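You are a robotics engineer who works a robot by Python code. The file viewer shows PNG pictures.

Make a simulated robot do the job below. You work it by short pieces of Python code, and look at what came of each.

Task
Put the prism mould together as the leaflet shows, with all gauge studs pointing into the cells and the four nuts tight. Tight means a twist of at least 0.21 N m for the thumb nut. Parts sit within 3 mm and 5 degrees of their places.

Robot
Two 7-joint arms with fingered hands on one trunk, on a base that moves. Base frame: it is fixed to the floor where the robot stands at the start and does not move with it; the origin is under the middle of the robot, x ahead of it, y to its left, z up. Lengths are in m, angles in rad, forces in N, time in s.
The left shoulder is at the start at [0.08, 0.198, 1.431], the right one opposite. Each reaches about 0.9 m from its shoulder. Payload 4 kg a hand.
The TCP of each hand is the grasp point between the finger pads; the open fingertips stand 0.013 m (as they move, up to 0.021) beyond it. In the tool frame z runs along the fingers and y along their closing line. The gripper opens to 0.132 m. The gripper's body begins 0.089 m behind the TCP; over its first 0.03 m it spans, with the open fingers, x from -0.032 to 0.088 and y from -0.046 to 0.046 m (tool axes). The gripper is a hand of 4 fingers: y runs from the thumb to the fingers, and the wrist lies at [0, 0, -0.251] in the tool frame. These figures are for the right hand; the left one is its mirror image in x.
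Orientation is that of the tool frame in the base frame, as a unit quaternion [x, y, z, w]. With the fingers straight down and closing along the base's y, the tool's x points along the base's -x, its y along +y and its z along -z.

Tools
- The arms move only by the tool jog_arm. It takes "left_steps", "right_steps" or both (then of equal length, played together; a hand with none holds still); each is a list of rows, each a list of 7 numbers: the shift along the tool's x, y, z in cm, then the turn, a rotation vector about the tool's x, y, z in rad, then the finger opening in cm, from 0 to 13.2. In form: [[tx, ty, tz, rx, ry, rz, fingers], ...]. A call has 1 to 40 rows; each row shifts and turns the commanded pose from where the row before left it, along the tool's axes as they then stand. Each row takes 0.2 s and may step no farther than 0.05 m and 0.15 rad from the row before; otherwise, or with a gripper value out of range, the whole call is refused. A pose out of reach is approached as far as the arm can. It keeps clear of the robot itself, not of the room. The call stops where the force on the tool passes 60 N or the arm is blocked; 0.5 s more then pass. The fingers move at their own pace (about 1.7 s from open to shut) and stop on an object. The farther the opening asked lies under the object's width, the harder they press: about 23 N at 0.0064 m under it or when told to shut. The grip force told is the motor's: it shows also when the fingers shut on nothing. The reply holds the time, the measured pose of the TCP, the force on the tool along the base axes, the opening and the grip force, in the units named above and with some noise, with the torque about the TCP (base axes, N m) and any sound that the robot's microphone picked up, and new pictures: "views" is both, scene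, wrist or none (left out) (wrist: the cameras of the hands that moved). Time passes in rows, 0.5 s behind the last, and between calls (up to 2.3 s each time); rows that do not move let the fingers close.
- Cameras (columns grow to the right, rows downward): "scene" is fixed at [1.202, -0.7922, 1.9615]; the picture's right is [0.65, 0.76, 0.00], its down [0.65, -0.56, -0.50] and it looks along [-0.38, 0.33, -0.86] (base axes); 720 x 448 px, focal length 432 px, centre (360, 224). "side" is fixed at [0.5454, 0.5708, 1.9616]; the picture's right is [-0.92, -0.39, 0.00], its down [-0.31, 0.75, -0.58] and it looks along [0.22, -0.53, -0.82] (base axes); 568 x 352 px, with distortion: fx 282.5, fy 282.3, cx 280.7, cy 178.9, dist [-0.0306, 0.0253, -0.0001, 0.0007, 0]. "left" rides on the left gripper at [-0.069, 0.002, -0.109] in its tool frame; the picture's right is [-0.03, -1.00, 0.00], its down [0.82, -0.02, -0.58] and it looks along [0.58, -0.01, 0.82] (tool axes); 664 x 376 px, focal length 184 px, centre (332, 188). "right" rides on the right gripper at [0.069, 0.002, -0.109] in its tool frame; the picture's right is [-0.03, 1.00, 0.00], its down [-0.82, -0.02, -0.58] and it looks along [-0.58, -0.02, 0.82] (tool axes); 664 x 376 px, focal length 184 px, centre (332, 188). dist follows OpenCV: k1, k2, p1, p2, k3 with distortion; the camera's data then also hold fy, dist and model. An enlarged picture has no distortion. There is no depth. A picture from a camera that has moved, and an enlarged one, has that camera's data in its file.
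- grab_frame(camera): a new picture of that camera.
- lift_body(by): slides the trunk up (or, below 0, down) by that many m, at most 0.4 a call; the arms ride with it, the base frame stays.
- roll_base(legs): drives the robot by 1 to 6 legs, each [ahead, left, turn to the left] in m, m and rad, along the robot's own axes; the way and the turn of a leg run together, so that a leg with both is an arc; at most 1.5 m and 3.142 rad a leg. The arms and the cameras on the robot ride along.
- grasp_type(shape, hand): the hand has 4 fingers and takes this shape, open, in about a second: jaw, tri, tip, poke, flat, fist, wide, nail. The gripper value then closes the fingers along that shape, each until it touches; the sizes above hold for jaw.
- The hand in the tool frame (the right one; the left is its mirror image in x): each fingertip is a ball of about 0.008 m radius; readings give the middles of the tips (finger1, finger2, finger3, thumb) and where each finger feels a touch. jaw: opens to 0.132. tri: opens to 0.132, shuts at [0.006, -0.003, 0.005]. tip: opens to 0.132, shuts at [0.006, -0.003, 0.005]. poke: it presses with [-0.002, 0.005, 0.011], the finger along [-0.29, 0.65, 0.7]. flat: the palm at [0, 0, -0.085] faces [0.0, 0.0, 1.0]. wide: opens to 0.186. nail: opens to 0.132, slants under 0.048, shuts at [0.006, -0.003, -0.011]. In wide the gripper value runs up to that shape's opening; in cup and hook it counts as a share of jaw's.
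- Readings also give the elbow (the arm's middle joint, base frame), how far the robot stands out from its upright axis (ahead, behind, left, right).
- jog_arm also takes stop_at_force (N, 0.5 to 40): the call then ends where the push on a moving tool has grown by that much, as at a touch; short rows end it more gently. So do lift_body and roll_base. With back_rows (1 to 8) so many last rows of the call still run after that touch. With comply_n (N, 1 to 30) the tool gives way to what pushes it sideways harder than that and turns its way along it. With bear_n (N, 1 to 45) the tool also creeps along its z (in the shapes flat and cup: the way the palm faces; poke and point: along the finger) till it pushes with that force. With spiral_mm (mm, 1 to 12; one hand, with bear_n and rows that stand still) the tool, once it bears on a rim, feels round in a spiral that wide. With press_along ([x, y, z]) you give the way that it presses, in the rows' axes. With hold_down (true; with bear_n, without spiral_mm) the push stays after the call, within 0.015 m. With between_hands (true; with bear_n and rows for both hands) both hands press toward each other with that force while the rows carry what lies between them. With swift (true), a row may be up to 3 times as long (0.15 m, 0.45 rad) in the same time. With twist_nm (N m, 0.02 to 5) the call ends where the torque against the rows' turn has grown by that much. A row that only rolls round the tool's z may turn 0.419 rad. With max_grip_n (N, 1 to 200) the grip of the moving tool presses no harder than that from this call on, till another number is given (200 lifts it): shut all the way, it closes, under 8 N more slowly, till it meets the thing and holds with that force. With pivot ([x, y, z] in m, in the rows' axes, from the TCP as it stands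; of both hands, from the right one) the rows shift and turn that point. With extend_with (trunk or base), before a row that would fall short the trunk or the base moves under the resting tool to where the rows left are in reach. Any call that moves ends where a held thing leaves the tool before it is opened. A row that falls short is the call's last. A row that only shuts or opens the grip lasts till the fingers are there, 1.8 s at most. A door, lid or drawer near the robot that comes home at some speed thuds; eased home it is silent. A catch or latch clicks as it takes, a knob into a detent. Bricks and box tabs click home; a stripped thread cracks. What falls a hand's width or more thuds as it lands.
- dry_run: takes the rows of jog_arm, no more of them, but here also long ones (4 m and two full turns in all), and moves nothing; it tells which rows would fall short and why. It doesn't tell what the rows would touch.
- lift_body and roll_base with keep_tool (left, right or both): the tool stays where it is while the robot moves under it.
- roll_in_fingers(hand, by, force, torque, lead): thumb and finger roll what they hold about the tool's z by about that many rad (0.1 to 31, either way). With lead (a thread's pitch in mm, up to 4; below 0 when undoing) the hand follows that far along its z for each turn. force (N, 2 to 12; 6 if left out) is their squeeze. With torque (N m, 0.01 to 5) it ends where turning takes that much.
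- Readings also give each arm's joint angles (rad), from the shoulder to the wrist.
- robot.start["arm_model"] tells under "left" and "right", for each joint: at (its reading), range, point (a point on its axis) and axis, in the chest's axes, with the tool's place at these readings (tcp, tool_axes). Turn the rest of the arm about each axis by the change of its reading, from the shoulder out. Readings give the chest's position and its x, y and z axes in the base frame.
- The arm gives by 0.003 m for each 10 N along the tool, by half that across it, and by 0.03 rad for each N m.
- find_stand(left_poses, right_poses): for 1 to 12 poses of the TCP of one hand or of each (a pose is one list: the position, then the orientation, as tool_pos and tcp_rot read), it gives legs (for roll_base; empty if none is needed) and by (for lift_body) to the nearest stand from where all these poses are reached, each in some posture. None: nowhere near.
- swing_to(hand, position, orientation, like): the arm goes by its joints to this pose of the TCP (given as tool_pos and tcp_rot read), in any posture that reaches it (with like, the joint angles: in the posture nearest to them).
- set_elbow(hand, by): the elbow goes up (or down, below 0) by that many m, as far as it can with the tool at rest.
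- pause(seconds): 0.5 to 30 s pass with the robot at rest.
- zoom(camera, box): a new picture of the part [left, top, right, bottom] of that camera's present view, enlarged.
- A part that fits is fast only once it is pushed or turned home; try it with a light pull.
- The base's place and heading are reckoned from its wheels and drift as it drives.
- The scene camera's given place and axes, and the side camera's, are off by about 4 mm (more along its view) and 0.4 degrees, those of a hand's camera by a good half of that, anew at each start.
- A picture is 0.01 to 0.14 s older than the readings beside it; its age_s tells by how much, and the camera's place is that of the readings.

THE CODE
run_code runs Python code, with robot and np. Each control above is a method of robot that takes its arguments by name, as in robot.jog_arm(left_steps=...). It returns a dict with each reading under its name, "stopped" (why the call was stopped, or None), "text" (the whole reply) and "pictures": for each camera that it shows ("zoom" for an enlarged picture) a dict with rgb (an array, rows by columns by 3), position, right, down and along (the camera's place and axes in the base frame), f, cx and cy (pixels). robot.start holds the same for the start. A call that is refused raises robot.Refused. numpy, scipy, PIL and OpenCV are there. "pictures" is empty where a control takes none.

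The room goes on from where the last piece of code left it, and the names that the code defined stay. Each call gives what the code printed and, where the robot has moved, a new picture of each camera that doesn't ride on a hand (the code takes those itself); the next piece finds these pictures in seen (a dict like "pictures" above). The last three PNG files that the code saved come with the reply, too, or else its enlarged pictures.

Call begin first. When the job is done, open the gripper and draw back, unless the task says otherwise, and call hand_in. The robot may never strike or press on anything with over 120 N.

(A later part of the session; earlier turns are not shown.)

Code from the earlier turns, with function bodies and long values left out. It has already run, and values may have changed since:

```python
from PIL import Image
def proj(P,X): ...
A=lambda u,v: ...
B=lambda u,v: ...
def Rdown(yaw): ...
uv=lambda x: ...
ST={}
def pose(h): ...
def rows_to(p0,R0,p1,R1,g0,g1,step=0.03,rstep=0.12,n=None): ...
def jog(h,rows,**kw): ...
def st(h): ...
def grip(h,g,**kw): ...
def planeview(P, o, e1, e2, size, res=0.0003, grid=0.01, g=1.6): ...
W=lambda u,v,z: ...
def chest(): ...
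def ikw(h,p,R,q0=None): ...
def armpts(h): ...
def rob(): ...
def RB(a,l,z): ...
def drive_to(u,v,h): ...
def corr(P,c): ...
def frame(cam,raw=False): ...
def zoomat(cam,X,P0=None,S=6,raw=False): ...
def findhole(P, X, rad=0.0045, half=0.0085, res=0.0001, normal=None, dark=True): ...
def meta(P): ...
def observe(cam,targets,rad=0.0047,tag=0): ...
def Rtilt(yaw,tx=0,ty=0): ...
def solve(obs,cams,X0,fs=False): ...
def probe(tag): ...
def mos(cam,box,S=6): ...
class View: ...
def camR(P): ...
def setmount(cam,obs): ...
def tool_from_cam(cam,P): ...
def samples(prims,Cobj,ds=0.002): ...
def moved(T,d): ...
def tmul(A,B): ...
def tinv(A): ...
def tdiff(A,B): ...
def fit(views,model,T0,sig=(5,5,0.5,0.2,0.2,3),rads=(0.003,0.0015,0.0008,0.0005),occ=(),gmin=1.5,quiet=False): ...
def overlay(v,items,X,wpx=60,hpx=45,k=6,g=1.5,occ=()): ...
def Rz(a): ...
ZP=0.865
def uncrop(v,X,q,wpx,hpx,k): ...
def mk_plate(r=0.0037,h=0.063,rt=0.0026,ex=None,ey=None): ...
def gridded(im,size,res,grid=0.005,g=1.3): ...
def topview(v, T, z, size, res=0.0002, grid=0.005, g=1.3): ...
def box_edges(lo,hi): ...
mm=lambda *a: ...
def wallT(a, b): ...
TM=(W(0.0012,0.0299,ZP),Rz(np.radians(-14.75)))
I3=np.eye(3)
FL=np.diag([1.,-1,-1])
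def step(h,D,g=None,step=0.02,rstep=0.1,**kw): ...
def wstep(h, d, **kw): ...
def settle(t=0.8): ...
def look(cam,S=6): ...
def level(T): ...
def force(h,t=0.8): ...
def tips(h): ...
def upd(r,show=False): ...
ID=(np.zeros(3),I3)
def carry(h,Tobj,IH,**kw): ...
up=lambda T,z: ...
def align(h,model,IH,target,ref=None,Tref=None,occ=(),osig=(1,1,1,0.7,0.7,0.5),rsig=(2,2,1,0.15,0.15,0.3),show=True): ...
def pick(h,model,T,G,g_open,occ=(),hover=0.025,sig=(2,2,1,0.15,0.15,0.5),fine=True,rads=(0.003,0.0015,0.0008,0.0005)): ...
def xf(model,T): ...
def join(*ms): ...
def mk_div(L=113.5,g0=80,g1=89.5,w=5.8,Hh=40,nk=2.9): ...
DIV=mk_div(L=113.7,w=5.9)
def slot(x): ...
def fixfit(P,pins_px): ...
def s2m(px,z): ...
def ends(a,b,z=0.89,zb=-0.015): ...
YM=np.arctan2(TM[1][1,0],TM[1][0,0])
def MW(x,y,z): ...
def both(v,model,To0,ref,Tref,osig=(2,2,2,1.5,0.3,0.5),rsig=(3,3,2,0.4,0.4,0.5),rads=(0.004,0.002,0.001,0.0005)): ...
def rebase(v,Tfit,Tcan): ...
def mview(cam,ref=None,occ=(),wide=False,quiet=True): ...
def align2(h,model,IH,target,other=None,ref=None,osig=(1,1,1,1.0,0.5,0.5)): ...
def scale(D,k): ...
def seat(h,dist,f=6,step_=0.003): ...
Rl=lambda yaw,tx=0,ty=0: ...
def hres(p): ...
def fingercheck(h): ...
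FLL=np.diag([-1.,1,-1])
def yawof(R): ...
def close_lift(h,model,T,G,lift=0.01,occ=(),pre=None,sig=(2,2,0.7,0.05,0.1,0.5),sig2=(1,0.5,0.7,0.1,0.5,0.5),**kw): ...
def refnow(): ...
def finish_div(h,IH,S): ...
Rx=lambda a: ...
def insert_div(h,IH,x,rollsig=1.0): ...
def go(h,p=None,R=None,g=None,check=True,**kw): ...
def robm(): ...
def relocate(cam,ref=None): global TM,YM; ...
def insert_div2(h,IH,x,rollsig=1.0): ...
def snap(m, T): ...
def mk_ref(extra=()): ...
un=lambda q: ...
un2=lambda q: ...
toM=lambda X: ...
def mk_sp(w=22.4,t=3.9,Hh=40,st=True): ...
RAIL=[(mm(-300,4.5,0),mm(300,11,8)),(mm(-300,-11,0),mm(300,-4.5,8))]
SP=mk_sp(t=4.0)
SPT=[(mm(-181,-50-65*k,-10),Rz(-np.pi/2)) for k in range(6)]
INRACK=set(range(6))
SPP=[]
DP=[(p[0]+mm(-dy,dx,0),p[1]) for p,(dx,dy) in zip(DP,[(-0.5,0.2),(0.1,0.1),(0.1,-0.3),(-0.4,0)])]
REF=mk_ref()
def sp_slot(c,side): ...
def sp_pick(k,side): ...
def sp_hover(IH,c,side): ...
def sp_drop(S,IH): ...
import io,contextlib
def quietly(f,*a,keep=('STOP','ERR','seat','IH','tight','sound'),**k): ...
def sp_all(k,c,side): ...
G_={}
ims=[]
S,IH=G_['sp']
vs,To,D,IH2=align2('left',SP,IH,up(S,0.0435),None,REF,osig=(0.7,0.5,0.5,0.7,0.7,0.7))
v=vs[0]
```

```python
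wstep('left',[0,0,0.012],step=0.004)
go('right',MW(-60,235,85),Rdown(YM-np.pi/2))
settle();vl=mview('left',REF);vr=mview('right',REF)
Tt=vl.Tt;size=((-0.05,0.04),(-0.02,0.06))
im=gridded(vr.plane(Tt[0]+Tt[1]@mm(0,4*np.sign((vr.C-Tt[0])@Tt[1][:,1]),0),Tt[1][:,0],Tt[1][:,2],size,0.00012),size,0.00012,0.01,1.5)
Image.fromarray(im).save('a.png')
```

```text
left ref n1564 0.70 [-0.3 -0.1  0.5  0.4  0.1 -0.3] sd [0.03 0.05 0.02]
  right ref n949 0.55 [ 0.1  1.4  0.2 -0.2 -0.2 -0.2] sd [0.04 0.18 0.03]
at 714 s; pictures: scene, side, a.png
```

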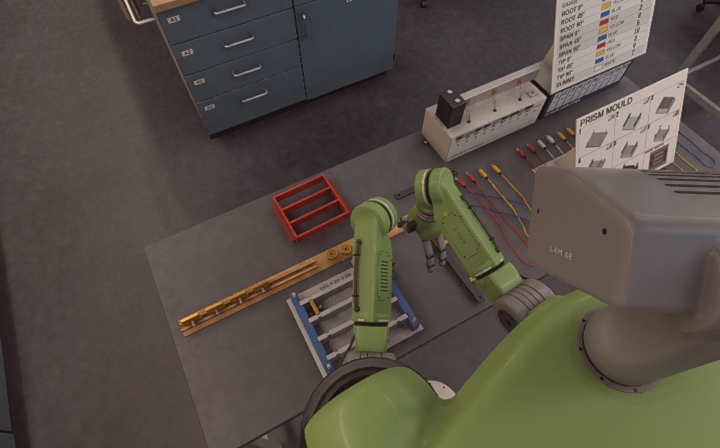

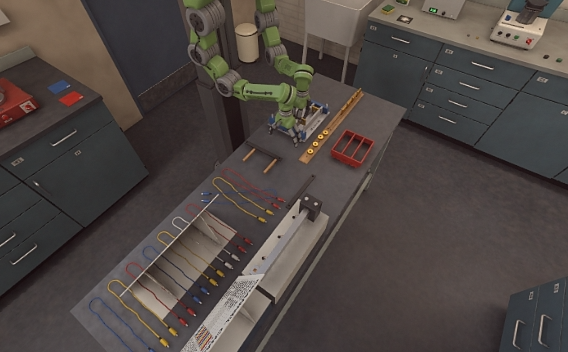

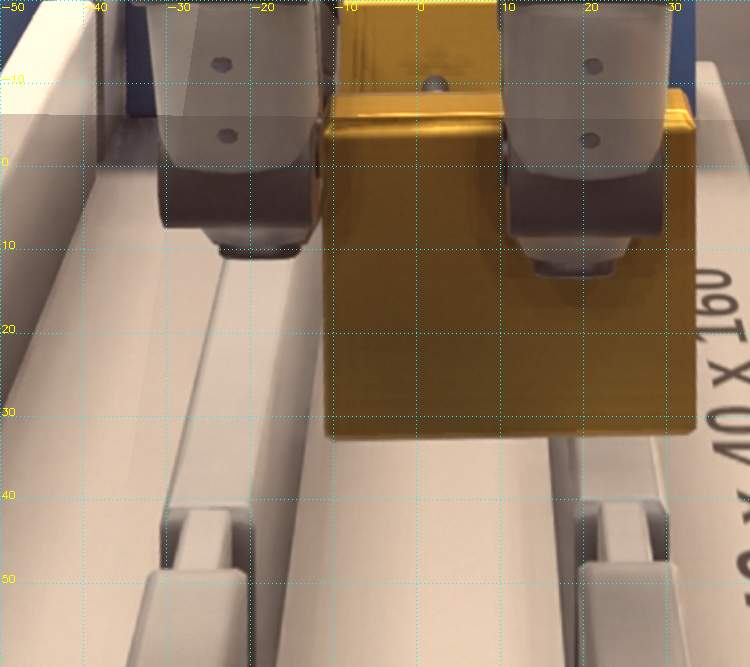

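```python
def _vis(s,X,occ=()):
    px=proj(s.P,X);D=X-s.C;ok=(D@s.P['along']>0.02)&(px[:,0]>3)&(px[:,0]<s.W-3)&(px[:,1]>2)&(px[:,1]<(s.H-3 if s.cam in('scene','side') else 295))
    L=np.linalg.norm(D,axis=1);d=D/L[:,None]
    for a,b,r in s.caps:
        for t in np.linspace(0,1,max(3,int(np.linalg.norm(b-a)/r*3))):
            rr=0.0088+t*0.003 if abs(r-0.0105)<1e-6 else r
            w=a+(b-a)*t-s.C;k=d@w;q=rr*rr-(w@w-k*k);ok&=~((k>0)&(q>0)&(k-np.sqrt(np.maximum(q,0))<L-0.001))
    for (t,R),boxes in occ:
        o=R.T@(s.C-t);e=D@R;e=np.where(np.abs(e)<1e-9,1e-9,e)
        for lo,hi in boxes:
            t1=(np.array(lo)+0.0003-o)/e;t2=(np.array(hi)-0.0003-o)/e
            tn=np.minimum(t1,t2).max(1);tf=np.maximum(t1,t2).min(1);ok&=~((tn<tf)&(tn<1)&(tf>0))
    return ok
View.visible=_vis
for Hh in(37.5,38,38.5,39,39.5,40):
    m=mk_sp(t=4.0,Hh=Hh);I0=(mm(11.2,0,Hh-5.5),IH[1]);T,inf=fit([vl,vr],m,tmul(vl.Tt,I0),sig=(1,1,1,1,1,1.5),rads=(0.0015,0.001,0.0005),quiet=True)
    print(Hh,inf['n'],round(inf['inl'],2),np.sqrt(np.mean(np.minimum(inf['r']**2,0.25))).round(3),inf['d'].round(2))
m=mk_sp(t=4.0,Hh=38.5);T,inf=fit([vl,vr],m,tmul(vl.Tt,(mm(11.2,0,33),IH[1])),sig=(1,1,1,1,1,1.5),rads=(0.0015,0.001,0.0005))
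Image.fromarray(np.hstack([overlay(vl,[(m,T)],T[0]+[0,0,0.025],70,90,6,g=1.3),overlay(vr,[(m,T)],T[0]+[0,0,0.025],60,54,10,g=1.3)])).save('a.png')
```

```text
37.5 139 0.87 0.188 [ 0.1  -0.21 -0.41  0.24 -0.39 -0.67]
38 136 0.92 0.137 [ 0.05  0.25 -0.23  0.3  -0.31  0.9 ]
38.5 135 0.86 0.149 [ 0.02 -0.2   0.59 -0.46 -0.1   0.86]
39 136 0.85 0.16 [ 0.06  0.26  0.76  0.24 -0.23  0.85]
39.5 131 0.76 0.228 [ 0.12  0.21  0.91  0.64 -0.25 -0.97]
40 131 0.69 0.209 [ 0.03  0.02  0.63  0.22  0.03 -1.01]
fit n=135 inl=0.86 med=0.06 d [ 0.02 -0.2   0.59 -0.46 -0.1   0.86]
at 714 s; pictures: a.png
```

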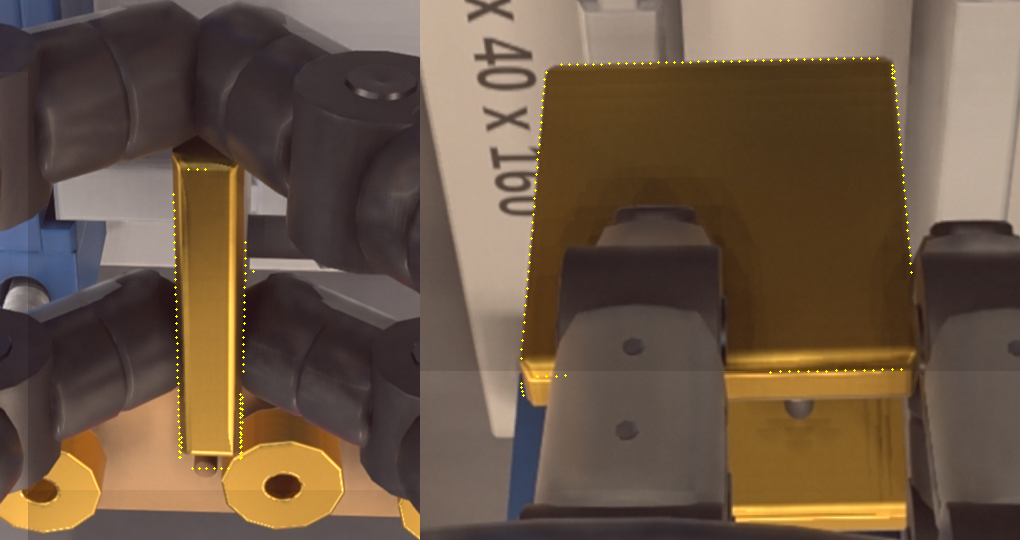

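```python
SP=xf(mk_sp(w=22.3,t=3.95,Hh=38.3),(mm(0,0,0.8),I3))
T,inf=fit([vl,vr],SP,moved(T,np.r_[0,0,-0.0012,0,0,0]),sig=(1,1,1,1,1,1.5),rads=(0.0015,0.001,0.0005));IH=tmul(tinv(vl.Tt),T)
for i in range(4):
    vs,To,D,IH=align2('left',SP,IH,up(S,0.0435),'right',REF,osig=(0.7,0.5,0.5,0.7,0.7,0.7));e=tdiff(tmul(TM,up(S,0.0435)),To)
    if i and abs(e[0])<0.5 and abs(e[1])<0.5 and abs(e[3])<0.8: break
    step('left',scale(D,1 if i==0 else 0.6))
print(quietly(sp_drop,S,IH,keep=('STOP','ERR','seat','fit')))
```

```text
fit n=136 inl=0.88 med=0.08 d [-0.01 -0.38  0.55 -0.53 -0.02  0.22]
  left ref n1541 0.70 [-0.3 -0.1  0.5  0.4  0.1 -0.3] sd [0.03 0.05 0.02]
  right ref n850 0.61 [-0.   1.3  0.1 -0.2 -0.2 -0.2] sd [0.04 0.19 0.03]
  obj n138 0.91 [-0.01 -0.11  0.11 -0.14 -0.06 -0.04]  ERR [11.6  -1.08 11.14 -1.24 -0.21  0.74]
  left ref n1310 0.67 [ 0.1  1.   0.8  0.5  0.2 -0.3] sd [0.04 0.05 0.02]
  right ref n811 0.64 [ 0.2  1.3 -0.1 -0.1 -0.2 -0.2] sd [0.06 0.19 0.04]
  obj n143 0.83 [ 0.09  0.1   0.35  0.07 -0.18 -0.02]  ERR [ 1.85 -0.36 -0.01  0.04 -0.3   0.23]
  left ref n1289 0.67 [ 0.7 -0.7  0.1  0.4  0.2 -0.3] sd [0.04 0.05 0.02]
  right ref n810 0.60 [ 0.3  1.1 -0.2 -0.1 -0.2 -0.1] sd [0.06 0.19 0.05]
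  obj n143 0.73 [-0.08 -0.04  0.04 -0.08 -0.07 -0.05]  ERR [ 0.33  0.55  0.06 -0.06 -0.29  0.19]
  left ref n1303 0.68 [-0.2 -0.5  1.5  0.5  0.2 -0.3] sd [0.04 0.05 0.02]
  right ref n803 0.61 [ 0.1  1.4  0.  -0.1 -0.2 -0.2] sd [0.06 0.19 0.04]
  obj n145 0.79 [ 0.14  0.04  0.01  0.06 -0.02 -0.05]  ERR [-0.37 -0.19 -0.09  0.3   0.15 -0.36]
seat dz -7.8 [ 0.3  0.4 -0.9] [-1.7  0.8 -0.9]
  obj n55 0.84 [-0.    0.14  0.04 -0.18 -0.18 -0.22]  ERR [-1.   -0.26 34.66 -0.   -0.04 -0.58]
seat dz -14.8 [-0.8  1.2 -0.3] [-1.9  1.8 -0.5]
fit n=113 inl=0.96 med=0.05 d [-0.38 -0.59  0.83 -1.65 -0.94  0.3 ]
True
at 731 s; pictures: scene, side, a.png
```

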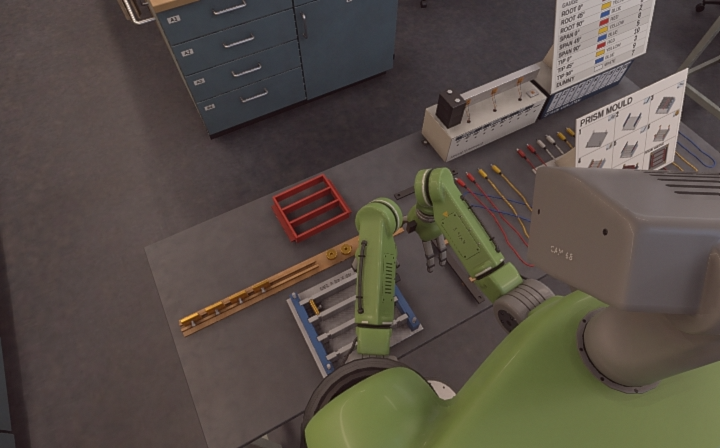

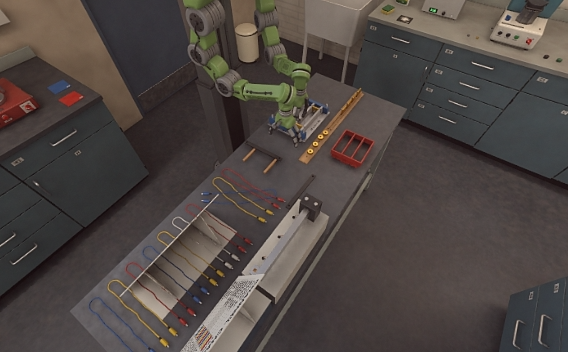

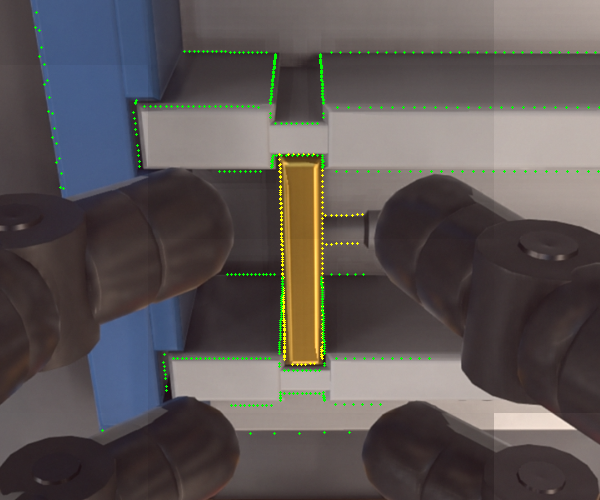

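```python
def sp_pick(k,side):
    Gs=(mm(0,0,39.5),FLL if side<0 else FL);T=tmul(TM,SPT[k]);INRACK.discard(k)
    oc=[(tmul(TM,SPT[j]),SP['boxes']) for j in INRACK]+[(T,RAIL)]
    H=up(tmul(T,Gs),0.075);p=pose('left')[0]
    if p[2]<0.965: wstep('left',[0,0,0.97-p[2]])
    go('left',H[0],H[1],g=2.2)
    v,T,D=pick('left',SP,T,Gs,2.2,occ=oc,sig=(3,2,0.7,1.0,0.1,1))
    r=step('left',D,step=0.005,stop_at_force=4);assert not r['stopped']
    for i in range(3):
        v=look('left');T,inf=fit(v,SP,T,sig=(2,2,0.5,1,0.1,1),occ=oc);D=tmul(tinv(v.Tt),tmul(level(T),Gs));print('IH before',tdiff(ID,D).round(2),inf['n'],round(inf['inl'],2))
        if abs(D[0][0])<0.0007 and abs(D[0][1])<0.001: break
        step('left',(D[0]*[0.8,0.8,0],I3))
    im0=overlay(v,[(SP,T)],v.Tt[0]+v.Tt[1]@mm(-5,0,10),90,110,4,g=1.2)
    v,T,IH=close_lift('left',SP,T,Gs,pre=1.5,occ=oc,sig=(2,2,0.5,1,0.2,1),sig2=(1,0.5,0.5,0.7,0.7,0.7),lift=0.014,max_grip_n=10)
    print('IH',tdiff(Gs,tinv(IH)).round(2),ST['left_finger_force'])
    Image.fromarray(np.hstack([im0,overlay(v,[(SP,T)],v.Tt[0]+v.Tt[1]@mm(-5,0,10),90,110,4,g=1.2)])).save('b.png')
    assert all(t is not None for t in ST['left_touch']),ST['left_touch']
    wstep('left',[0,0,0.065],step=0.015);return v,T,IH
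go('right',MW(-70,310,130),Rdown(YM-np.pi/2))
im=quietly(sp_all,2,1,1,keep=('STOP','ERR','seat','IH','fit n'))
```

```text
fit n=140 inl=0.81 med=0.13 d [ 1.64  0.31 -0.09  0.2   0.   -1.09]
fit n=129 inl=0.78 med=0.16 d [ 1.48  0.23  0.3  -0.37  0.01  1.23]
fit n=138 inl=0.77 med=0.14 d [-1.57 -0.33  0.09 -0.02  0.01  0.48]
IH before [-0.89 -0.03 -0.29 -0.22  0.16 -0.56] 138 0.77
fit n=139 inl=0.77 med=0.12 d [-0.06 -0.05  0.14  0.03  0.01  0.  ]
IH before [-0.59  0.23 -0.24 -0.22  0.16 -0.56] 139 0.77
fit n=83 inl=0.82 med=0.12 d [-0.09  0.23  0.19 -0.18  0.04 -0.13]
fit n=84 inl=0.83 med=0.11 d [-0.14 -0.02  0.14 -0.02  0.25 -0.05]
IH [0.64 0.11 0.97 0.43 0.13 0.38] 10.0
  obj n80 0.86 [-0.21 -0.17  0.07  0.24  0.15 -0.02]  ERR [-0.4   1.53  3.37  0.62  0.32  0.04]
  obj n81 0.94 [-0.04 -0.   -0.01  0.05  0.49 -0.08]  ERR [ 0.53 -1.82  2.39 -0.39  0.51  0.02]
  obj n80 0.93 [-0.04  0.01 -0.04  0.07  0.24 -0.05]  ERR [-0.42  0.78 -1.15  0.51  0.53 -0.07]
  obj n80 0.96 [-0.03  0.01 -0.04  0.03  0.22 -0.04]  ERR [ 0.45 -0.36 -0.09  0.22  0.41 -0.06]
seat dz -9.8 [ 0.9  0.2 -1. ] [ 0.2  0.3 -1.5]
  obj n70 0.89 [-0.1   0.11 -0.03  0.1   0.23 -0.18]  ERR [-0.41 -0.71 35.02  0.01  0.69 -0.22]
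STOPPED: stopped in row 10 (left hand): the force on the tool changed by as much as was asked; the commanded pose now lies on the row's line, as far along as the tool got
seat dz -17.3 [ 0.2 -0.3 -1. ] [ 0.2 -0.6 -1.5]
fit n=128 inl=0.87 med=0.05 d [-0.43 -0.25  0.73  0.63 -0.24  0.13]
at 774 s; pictures: scene, side, b.png, a.png
```

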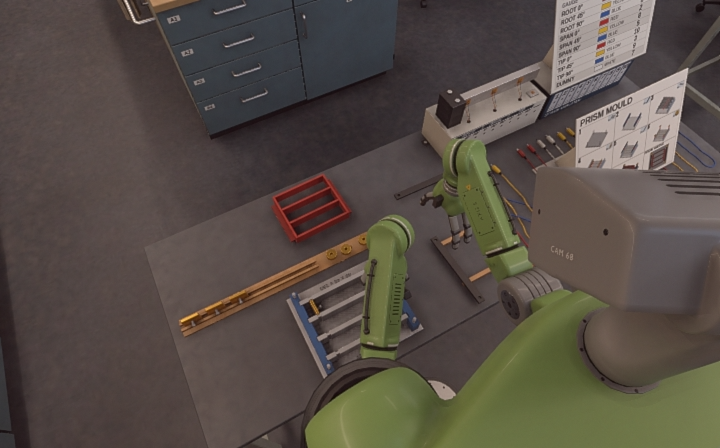

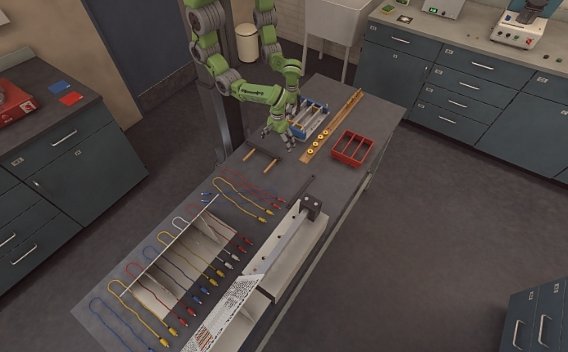

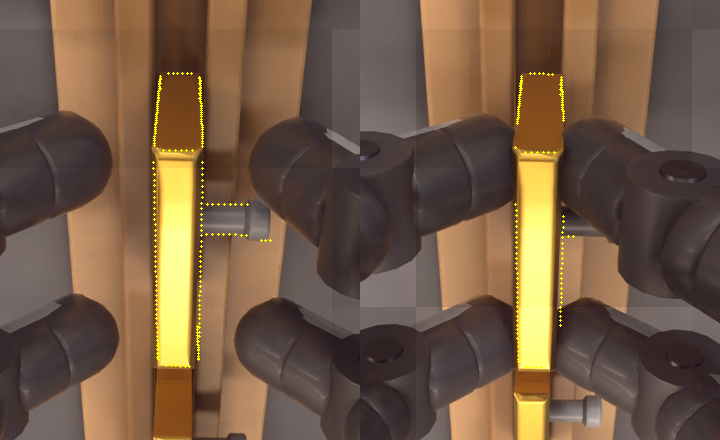

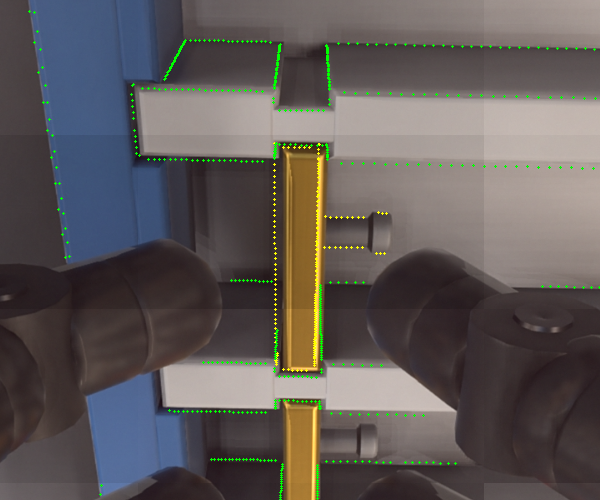

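```python
ims=[]
try:
    for k,c,side in[(3,2,1),(4,1,-1)]:
        ims.append(quietly(sp_all,k,c,side,keep=('STOP','ERR','seat','IH [')));print('---')
finally:
    if ims: Image.fromarray(np.hstack(ims)).save('a.png')
    import os;os.path.exists('b.png') and len(ims)==2 and os.remove('b.png')
```

```text
IH [ 0.23 -1.39  3.25 -0.24  0.24  1.24] 9.9
  obj n93 0.63 [ 0.29 -0.29  0.02  0.16  0.16  0.27]  ERR [ 1.58 -1.45  6.92 -0.16 -0.06  0.81]
  obj n92 0.77 [0.   0.03 0.04 0.05 0.02 0.21]  ERR [ 0.95  0.42 -0.02 -0.05 -0.01  0.02]
  obj n94 0.82 [ 0.02  0.16 -0.03  0.2  -0.04  0.23]  ERR [-0.14  0.18  0.49  0.05 -0.03  0.26]
STOPPED: stopped in row 7 (left hand): the force on the tool changed by as much as was asked; the commanded pose now lies on the row's line, as far along as the tool got
seat dz -2.2 [ 0.3 -0.2 -0.9] [-0.1 -0.4 -1.4]
Traceback (most recent call last):
  File "code78", line 4, in <module>
    ims.append(quietly(sp_all,k,c,side,keep=('STOP','ERR','seat','IH [')));print('---')
               ~~~~~~~^^^^^^^^^^^^^^^^^^^^^^^^^^^^^^^^^^^^^^^^^^^^^^^^^^^
  File "code72", line 5, in quietly
    with contextlib.redirect_stdout(b): return f(*a,**k)
                                               ~^^^^^^^^
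  File "code72", line 10, in sp_all
    assert sp_drop(S,IH),'plate did not enter'
           ~~~~~~~^^^^^^
AssertionError: plate did not enter
at 805 s; pictures: scene, side, b.png
```

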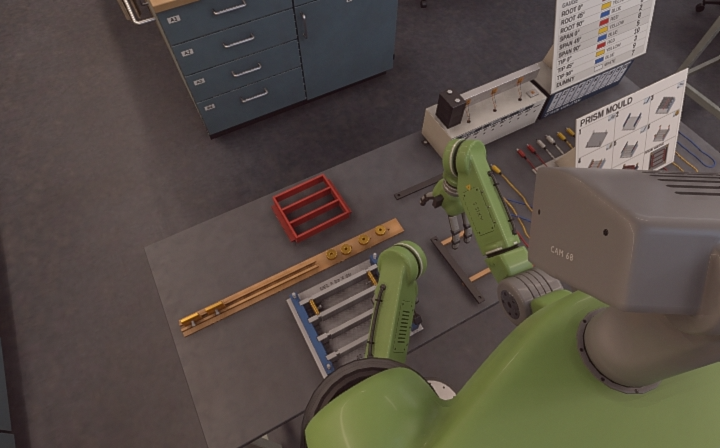

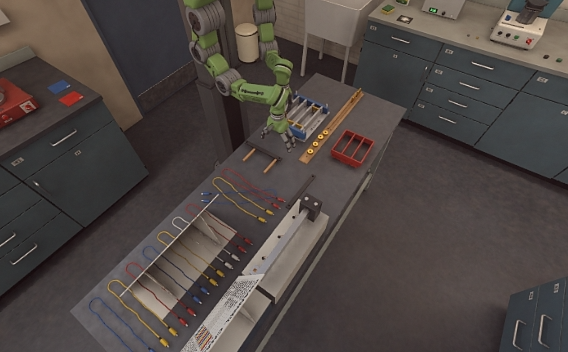

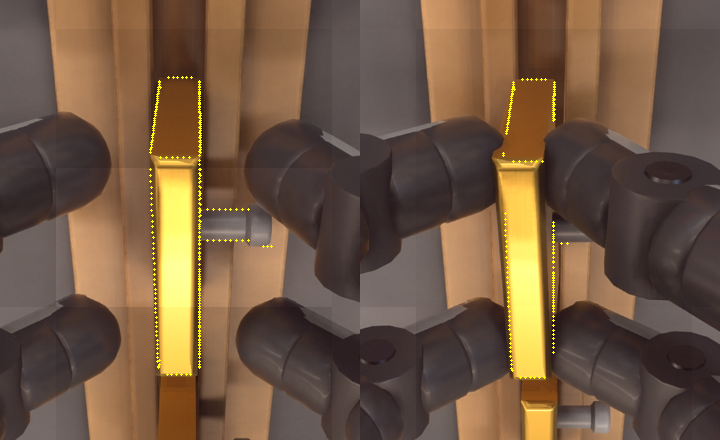

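```python
S,IH=G_['sp'];wstep('left',[0,0,0.004]);tips('left')
def multifit(vs,model,T0,starts,sig,occ=(),rads=(0.0012,0.0007,0.0005)):
    out=[]
    for d in starts:
        T,inf=fit(vs,model,moved(T0,np.r_[np.array(d[:3])/1000,np.radians(d[3:])]),sig=sig,rads=rads,occ=occ,quiet=True)
        out.append((inf['inl']-0.3*np.median(np.abs(inf['r'])),T,inf))
    out.sort(key=lambda o:-o[0]);return out[0][1],out[0][2],out
SPST=[(0,dy,0,rx,0,rz) for dy in(-0.7,0,0.7) for rx in(-2,0,2) for rz in(-3,-1.5,0,1.5,3)]
settle();v=mview('left',REF)
T,inf,out=multifit(v,SP,tmul(v.Tt,IH),SPST,(0.7,1,0.7,2,0.7,2),occ=[(TM,REF['boxes'])])
for o in out[:4]: print(round(o[0],2),tdiff(tmul(TM,up(S,0.0435)),o[1]).round(2))
Image.fromarray(np.hstack([overlay(v,[(SP,T),(REF,TM)],v.Tt[0]+v.Tt[1]@mm(-8,0,10),70,120,7,g=1.3),overlay(v,[],v.Tt[0]+v.Tt[1]@mm(-8,0,10),70,120,7,g=1.3)])).save('a.png')
```

```text
gap 0.0044 F 10.1 tips [[-17.6, 11.9, 3.2], [18.0, 11.6, 4.2], [17.4, -7.9, 3.0], [-17.8, -6.3, 5.2]] touch [[-18.7, 6.6, 3.7], [18.1, 4.8, 3.8], [19.2, -2.1, 4.1], [-17.9, -1.3, 5.2]]
  left ref n1782 0.63 [-0.7  0.4 -0.4 -0.1  0.2 -0.2] sd [0.04 0.05 0.02]
0.94 [-0.57  0.38  2.31  1.6   0.08  1.12]
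0.9 [-0.61  0.37  2.52  1.57  0.04  1.06]
0.88 [-0.64  0.37  2.61  1.57  0.02  1.  ]
0.86 [-0.59  0.43  2.49  1.36  0.01  1.87]
at 806 s; pictures: scene, side, a.png
```

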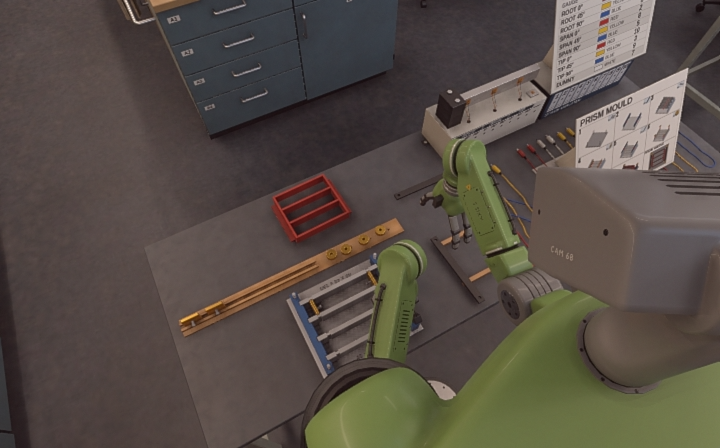

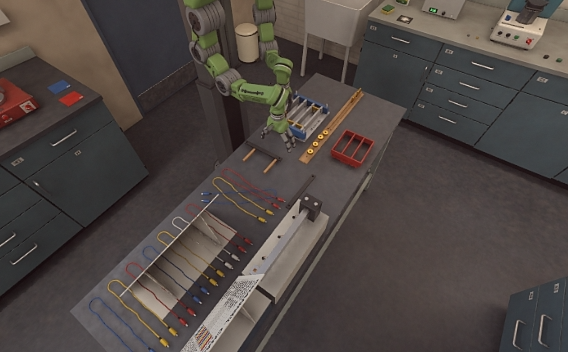

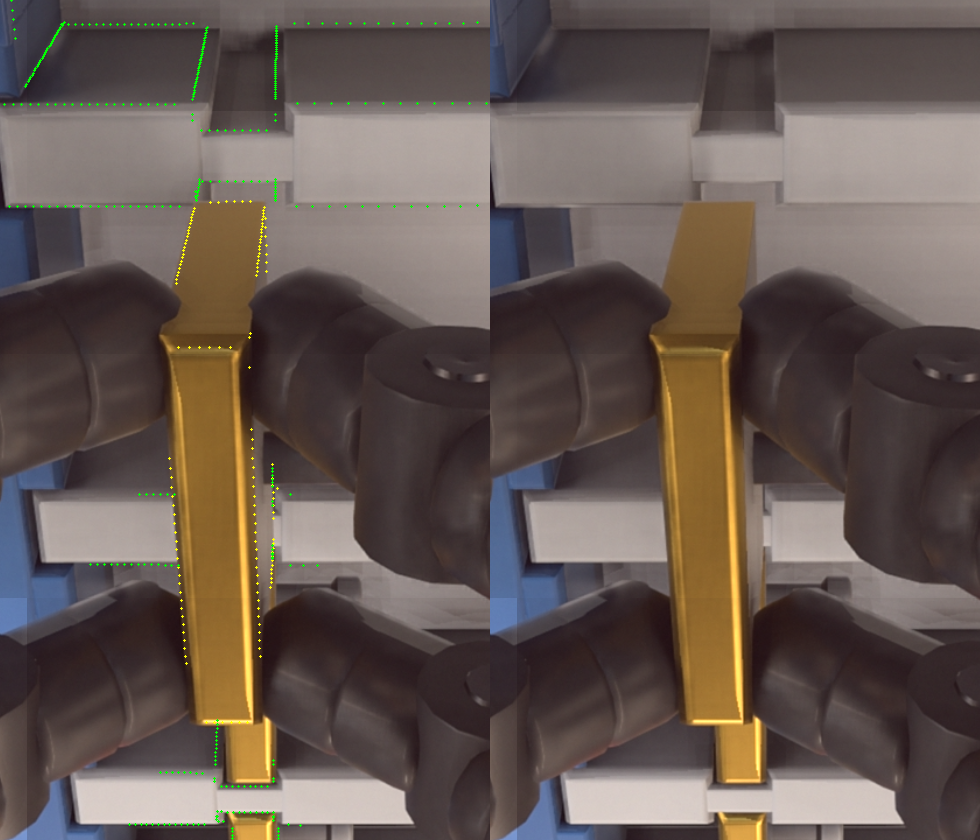

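```python
GRV=dict(boxes=[(mm(-40,-5.9,0),mm(-4.75,5.9,40)),(mm(4.75,-5.9,0),mm(28,5.9,40)),(mm(-5,-2.9,0),mm(5,2.9,40))],prims=[])
for sy in(1,-1):
    GRV['prims']+=[('seg',mm(-30,sy*5.9,40),mm(-6,sy*5.9,40)),('seg',mm(6,sy*5.9,40),mm(20,sy*5.9,40)),('seg',mm(-4,sy*2.9,40),mm(4,sy*2.9,40))]
    for sx in(1,-1): GRV['prims']+=[('seg',mm(sx*4.85,sy*5.9,2),mm(sx*4.85,sy*5.9,38))]+[('seg',mm(sx*4.85,sy*3.2,40),mm(sx*4.85,sy*5.5,40))]*3
def groove(v,d,side,occ=()):
    T0=tmul(TM,(DP[d][0]+[0,side*0.08475,0],Rz(side*np.pi/2)))
    oc=list(occ)+[(TM,join(*[snap(DIV,p) for j,p in enumerate(DP) if j!=d])['boxes'])]
    T,inf,out=multifit(v,GRV,T0,[(dx,0,0,0,0,0) for dx in(-1.5,-0.7,0,0.7,1.5)],(1.5,1,0.2,0.2,0.1,0.2),occ=oc)
    return tinv(TM)[0]+tinv(TM)[1]@T[0],T,inf
def slot_from(gs,side):
    a,b=gs;c=(a+b)/2;c[2]=0;return c,Rz(np.arctan2(*(b-a)[1::-1])+(0 if side<0 else np.pi))
def sp_grooves(c,side,v,To):
    gs=[];Ts=[]
    for d in(c,c+1):
        g,T,inf=groove(v,d,side,[(To,SP['boxes'])]);gs.append(g);Ts.append(T);print('groove',d,(g*1000).round(2),inf['n'],round(inf['inl'],2),inf['sd'][:2].round(2))
    return slot_from(gs,side),Ts
IH=tmul(tinv(v.Tt),T)
wstep('left',TM[1]@mm(0,-16,6),step=0.005);settle();v=mview('left',REF);To=tmul(v.Tt,IH)
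S2,Ts=sp_grooves(2,1,v,To);print(tdiff(S,S2))
Image.fromarray(overlay(v,[(SP,To)]+[(GRV,t) for t in Ts],v.Tt[0]+v.Tt[1]@mm(-8,10,10),90,120,6,g=1.3)).save('a.png')
```

```text
left ref n1567 0.62 [ 1.6  1.1  0.1 -0.2  0.2 -0.1] sd [0.04 0.05 0.02]
groove 2 [27.35 83.67 -0.01] 20 0.8 [0.16 0.35]
groove 3 [78.77 82.26 -0.  ] 110 0.97 [0.12 0.17]
[-0.2386  1.2756  0.      0.      0.     -1.561 ]
at 808 s; pictures: scene, side, a.png
```

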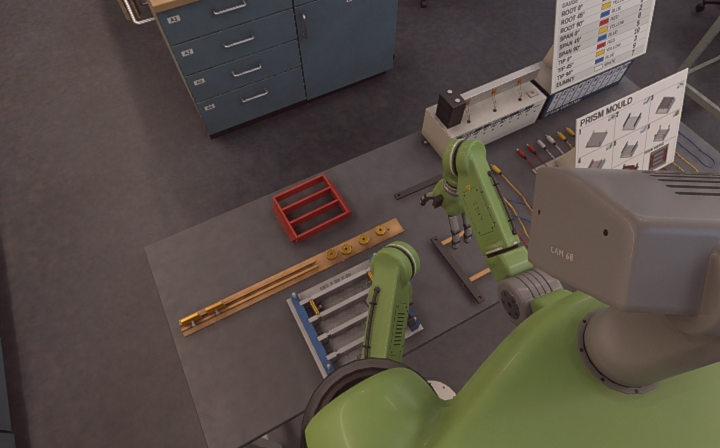

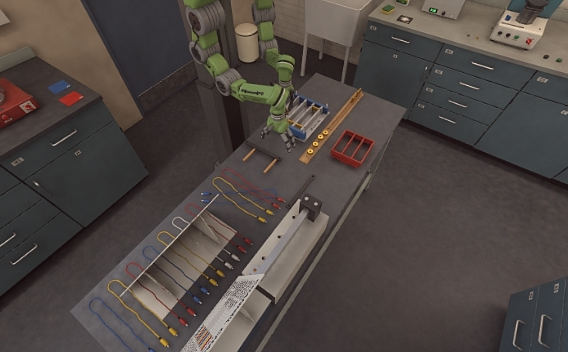

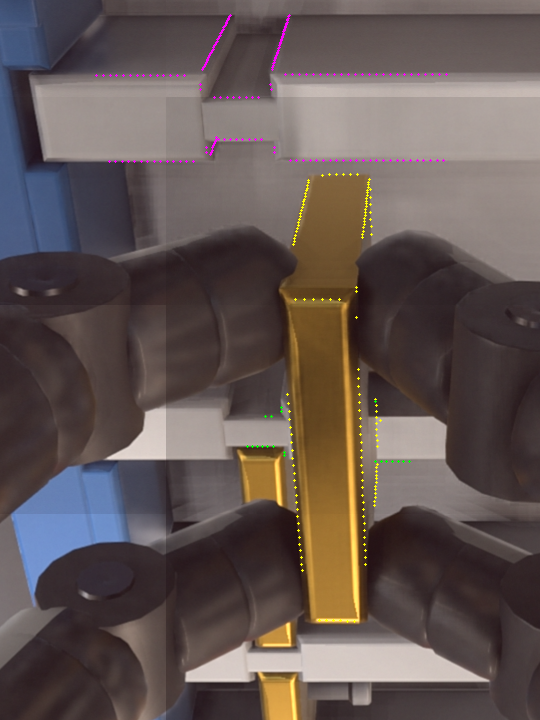

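```python
GP={}
def survey(xs,ds,sides=(1,-1),y=0):
    go('left',MW(xs,y,108),Rdown(YM));settle();v=mview('left',REF);To=tmul(v.Tt,IH);Ts=[]
    for d in ds:
        for side in sides:
            g,T,inf=groove(v,d,side,[(To,SP['boxes'])]);GP[d,side]=g;Ts.append(T);print('groove',d,side,(g*1000).round(2),inf['n'],round(inf['inl'],2))
    return v,Ts
wstep('left',[0,0,0.015]);v,Ts=survey(0,(2,3))
Image.fromarray(np.hstack([overlay(v,[(GRV,t)],t[0]+[0,0,0.035],40,36,7,g=1.3) for t in Ts])).save('a.png')
v,Ts=survey(-55,(1,))
```

```text
left ref n1565 0.67 [-0.3 -0.4 -0.7  0.2 -0.1 -0.3] sd [0.03 0.06 0.02]
groove 2 1 [27.67 83.73  0.01] 111 0.95
groove 2 -1 [ 27.45 -83.5    0.01] 111 0.87
groove 3 1 [78.79 82.35  0.02] 118 0.84
groove 3 -1 [ 78.55 -84.77   0.02] 117 0.9
  left ref n1541 0.72 [ 0.7 -0.4  0.   0.1  0.2 -0.2] sd [0.03 0.05 0.02]
groove 1 1 [-25.07  83.65   0.01] 112 0.79
groove 1 -1 [-25.45 -84.44   0.01] 112 0.96
at 813 s; pictures: scene, side, a.png
```

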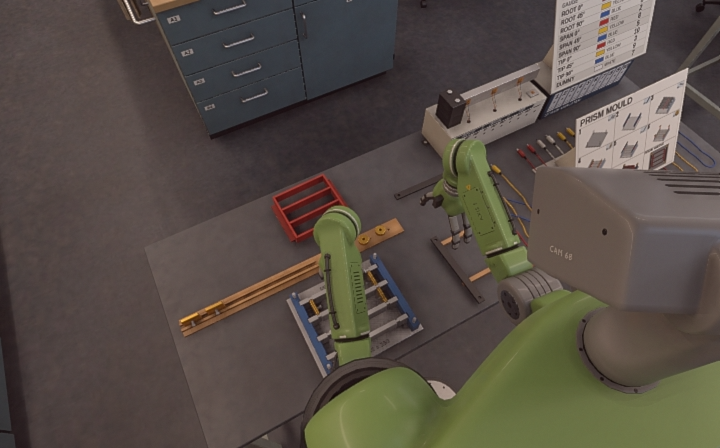

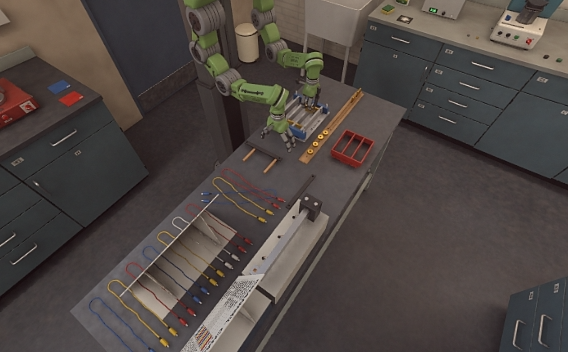

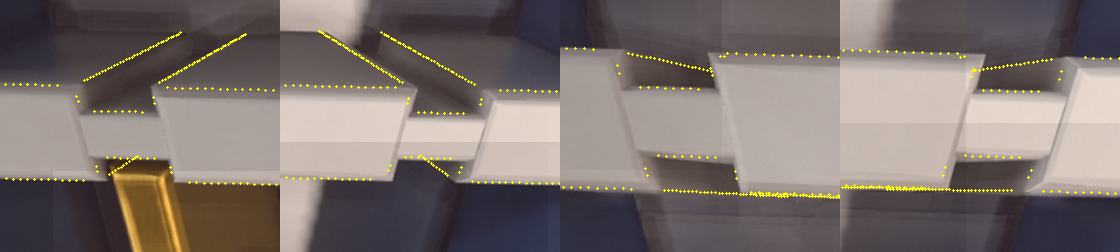

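```python
DIV=mk_div(L=113.2,g0=79.2,g1=88.7,w=5.9)
for d in(1,2,3):
    a,b=GP[d,1],GP[d,-1];c=(a+b)/2;c[2]=0;DP[d]=(c,Rz(np.arctan2(*(a-b)[1::-1])))
REF=mk_ref()
def sp_slot(c,side): return slot_from([DP[d][0]+DP[d][1]@mm(side*83.85,0,0) for d in(c,c+1)],side)
def sp_hover(IH,c,side):
    S=sp_slot(c,side)
    carry('left',tmul(TM,up(S,0.068)),IH,step=0.025);carry('left',tmul(TM,up(S,0.050)),IH,step=0.01,stop_at_force=3)
    settle();v=mview('left',REF);T,inf,out=multifit(v,SP,tmul(v.Tt,IH),SPST,(0.7,1,0.7,2,0.7,2),occ=[(TM,REF['boxes'])]);IH=tmul(tinv(v.Tt),T)
    for i in range(6):
        vs,To,D,IH=align2('left',SP,IH,up(S,0.0435),None,REF,osig=(0.3,0.2,0.3,0.3,0.3,0.3));e=tdiff(tmul(TM,up(S,0.0435)),To)
        if i and abs(e[0])<0.5 and abs(e[1])<0.4 and abs(e[3])<0.8: break
        step('left',scale(D,1 if i==0 else 0.55))
    return S,IH,vs[0],To
def sp_drop(S,IH,f=6):
    r=seat('left',0.010,f,0.001)
    if r['stopped']: return False
    vs,To,D,IH=align2('left',SP,IH,S,None,REF,osig=(0.7,0.5,0.5,0.7,0.7,0.7));dz=tdiff(tmul(TM,S),To)[2]
    depth=40-tinv(IH)[0][2]*1000+13
    r=seat('left',(dz-depth-1.5)/1000,5,0.002);tips('left')
    grip('left',1.0);grip('left',1.3);grip('left',1.9);wstep('left',[0,0,0.04])
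    v=(settle(),mview('left',REF))[1]
    T,inf=fit(v,SP,tmul(TM,S),sig=(1,1,3,1,1,1),occ=[(TM,REF['boxes'])])
    Image.fromarray(overlay(v,[(SP,T),(REF,TM)],tmul(TM,S)[0]+[0,0,0.03],120,100,5,g=1.2)).save('a.png')
    SPP.append(S);return True
S,IH,v,To=quietly(sp_hover,IH,2,1)
Image.fromarray(overlay(v,[(SP,To),(REF,TM)],v.Tt[0]+v.Tt[1]@mm(-8,0,10),70,120,4,g=1.3)).save('b.png')
print(quietly(sp_drop,S,IH,keep=('STOP','ERR','seat','fit')))
```

```text
obj n93 0.95 [ 0.02 -0.01 -0.03 -0.01  0.01  0.  ]  ERR [ 2.84 -0.81  7.3  -1.01 -0.02  0.05]
  obj n92 0.88 [ 0.    0.03 -0.07 -0.01 -0.01 -0.08]  ERR [ 0.22  0.07 -0.8   0.13  0.04  0.  ]
seat dz -9.1 [-0.2 -1.4 -1.7] [-0.3  0.1 -1.4]
  obj n80 0.80 [-0.09  0.09 -0.08 -0.33  0.2   0.03]  ERR [ 0.42 -0.05 32.87 -0.17  0.16 -0.03]
seat dz -16.2 [-0.2 -0.5 -1.2] [-1.5  0.1 -1.3]
fit n=118 inl=0.76 med=0.05 d [-0.02 -0.98  1.14 -0.31 -0.39 -0.06]
True
at 830 s; pictures: scene, side, b.png, a.png
```

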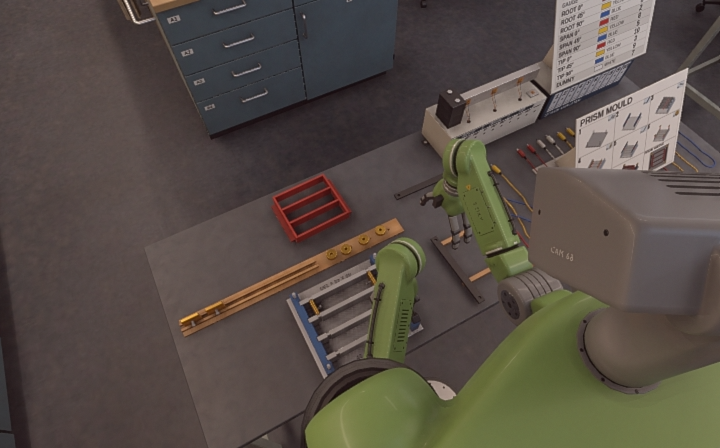

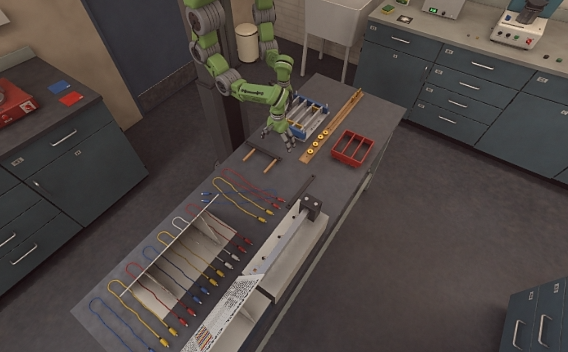

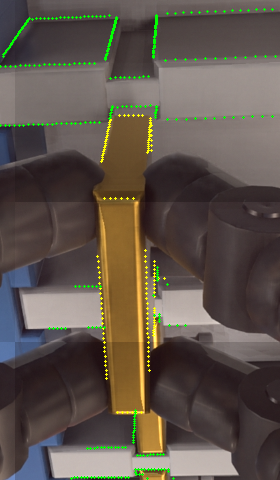

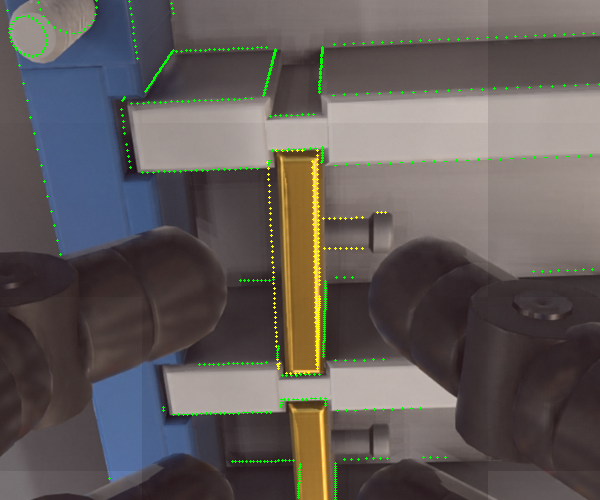

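```python
ims=[]
try:
    for k,c,side in[(4,2,-1),(5,1,-1)]:
        ims.append(quietly(sp_all,k,c,side,keep=('STOP','ERR','seat','IH [')));print('---')
finally:
    if ims: Image.fromarray(np.hstack(ims)).save('a.png')
    os.path.exists('b.png') and len(ims)==2 and os.remove('b.png')
```

```text
IH [ 0.14 -0.79  2.72  0.04 -0.03 -0.35] 10.1
  obj n92 0.96 [ 0.03  0.01  0.01  0.   -0.07 -0.01]  ERR [ 0.08 -1.1   7.14 -2.52 -0.77  2.89]
  obj n92 0.93 [ 0.03 -0.01 -0.02 -0.01 -0.05 -0.  ]  ERR [ 0.71  0.12  0.27 -0.22  0.16  0.01]
  obj n92 0.92 [ 0.01 -0.   -0.01 -0.01 -0.03 -0.01]  ERR [-0.39  0.25  0.34 -0.2   0.12  0.  ]
seat dz -12.2 [ 0.3  0.  -1.4] [-1.2 -0.6 -0.8]
  obj n81 0.69 [ 0.05 -0.3  -0.09 -0.42 -0.2  -0.19]  ERR [ 0.05  0.7  32.42 -0.37 -0.44 -0.17]
seat dz -14.0 [-1.2  0.2 -1. ] [-2.  -1.3  0.7]
fit n=122 inl=0.78 med=0.06 d [0.39 1.54 1.64 1.53 0.11 0.02]
---
IH [-1.03 -0.56  1.97  0.28  0.57 -0.51] 9.7
  obj n83 0.98 [-0.    0.    0.01  0.01  0.01  0.04]  ERR [ 0.31  0.25  8.16 -0.22 -0.34  0.71]
  obj n86 0.92 [ 0.    0.05  0.02 -0.08 -0.06  0.04]  ERR [-0.31  0.1   0.16 -0.12 -0.03  0.27]
seat dz -9.3 [ 0.1 -0.4 -1.1] [ 1.  -1.2 -0.2]
  obj n86 0.97 [ 0.24 -0.07 -0.   -0.13 -0.35 -0.02]  ERR [-1.   -0.18 34.61 -0.22 -0.32  0.22]
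seat dz -17.4 [ 1.4 -0.8 -2.9] [-1.7 -1.3  1.2]
fit n=116 inl=0.76 med=0.03 d [ 0.64  0.37  0.06 -0.76  0.27 -0.47]
---
at 907 s; pictures: scene, side, a.png
```

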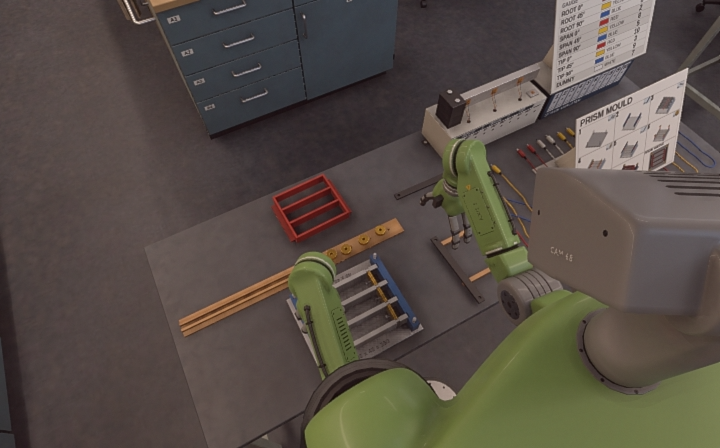

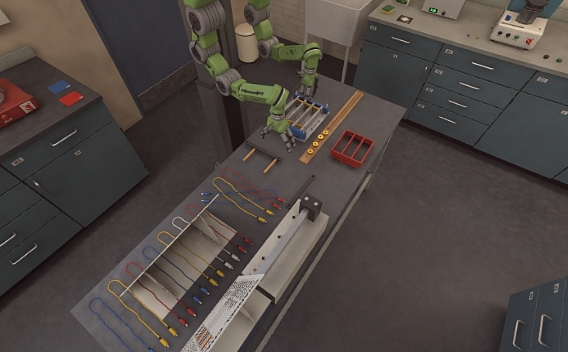

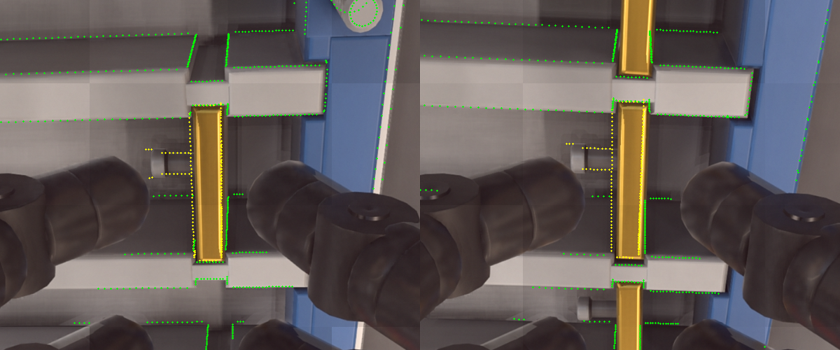

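```python
go('left',MW(20,0,115),Rdown(YM),g=13.2);settle();v=mview('left',REF)
Image.fromarray(topview(v,TM,0.04,((-0.125,0.125),(-0.145,0.145)),0.0004,0,1.2)).save('a.png')
go('left',MW(-60,-300,125),Rdown(YM-np.pi/2))
def bar_from(a,b,z):
    a,b=s2m(a,z+0.008),s2m(b,z+0.008);c=(a+b)/2;c[2]=z-ZP;print(c,np.linalg.norm(a-b));return c,Rz(np.arctan2(*(a-b)[1::-1]))
B1=bar_from(B(667,1186),B(404,840),0.865)
def mk_bar(L=112,w=10,t=8,r=0.0047):
    m=dict(boxes=[(mm(-L,-w,0),mm(L,w,t))],prims=[('cir',mm(a,0,t),r) for a in(100,-100)])
    for z in(0,t):
        for sy in(1,-1): m['prims']+=[('seg',mm(-L,sy*w,z),mm(0,sy*w,z)),('seg',mm(0,sy*w,z),mm(L,sy*w,z))]
        for sx in(1,-1): m['prims']+=[('seg',mm(sx*L,-w,z),mm(sx*L,w,z))]*2
    return m
BAR=mk_bar()
print(robm())
go('right',MW(-30,265,100),Rdown(YM+np.pi));go('right',MW(20,250,85),Rdown(YM+np.pi),g=4)
v=look('right');T,inf=fit(v,BAR,tmul(TM,B1),sig=(4,4,2,0.2,0.2,1),rads=(0.005,0.003,0.0015,0.0008,0.0005));print(toM(T[0]))
Image.fromarray(np.hstack([overlay(v,[(BAR,T)],T[0]+T[1]@mm(a,0,0),70,70,6,g=1.6) for a in(85,-85)])).save('b.png');st('right')
```

```text
left ref n2341 0.64 [-0.2 -0.5  0.6  0.   0.3 -0.3] sd [0.02 0.05 0.01]
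[0.0216 0.3106 0.    ] 0.20062770802676072
(array([0.386, 0.064]), np.float64(181.3))
fit n=164 inl=0.98 med=0.04 d [ 1.51  1.69 -3.03  0.01  0.02  0.16]
[ 23.1 312.3  -3. ]
right p [ 0.9984 -0.3038  0.9481] uv [0.0293 0.2758] yaw 165.18 z [ 0.0025  0.0037 -1.    ] F [0.4, -0.8, -0.7] T [0.0, 0.0, 0.02] gap 0.042 3.3 q [-0.03, -0.431, 0.548, 1.845, 2.094, 2.574, 0.583]
at 919 s; pictures: scene, side, a.png, b.png
```

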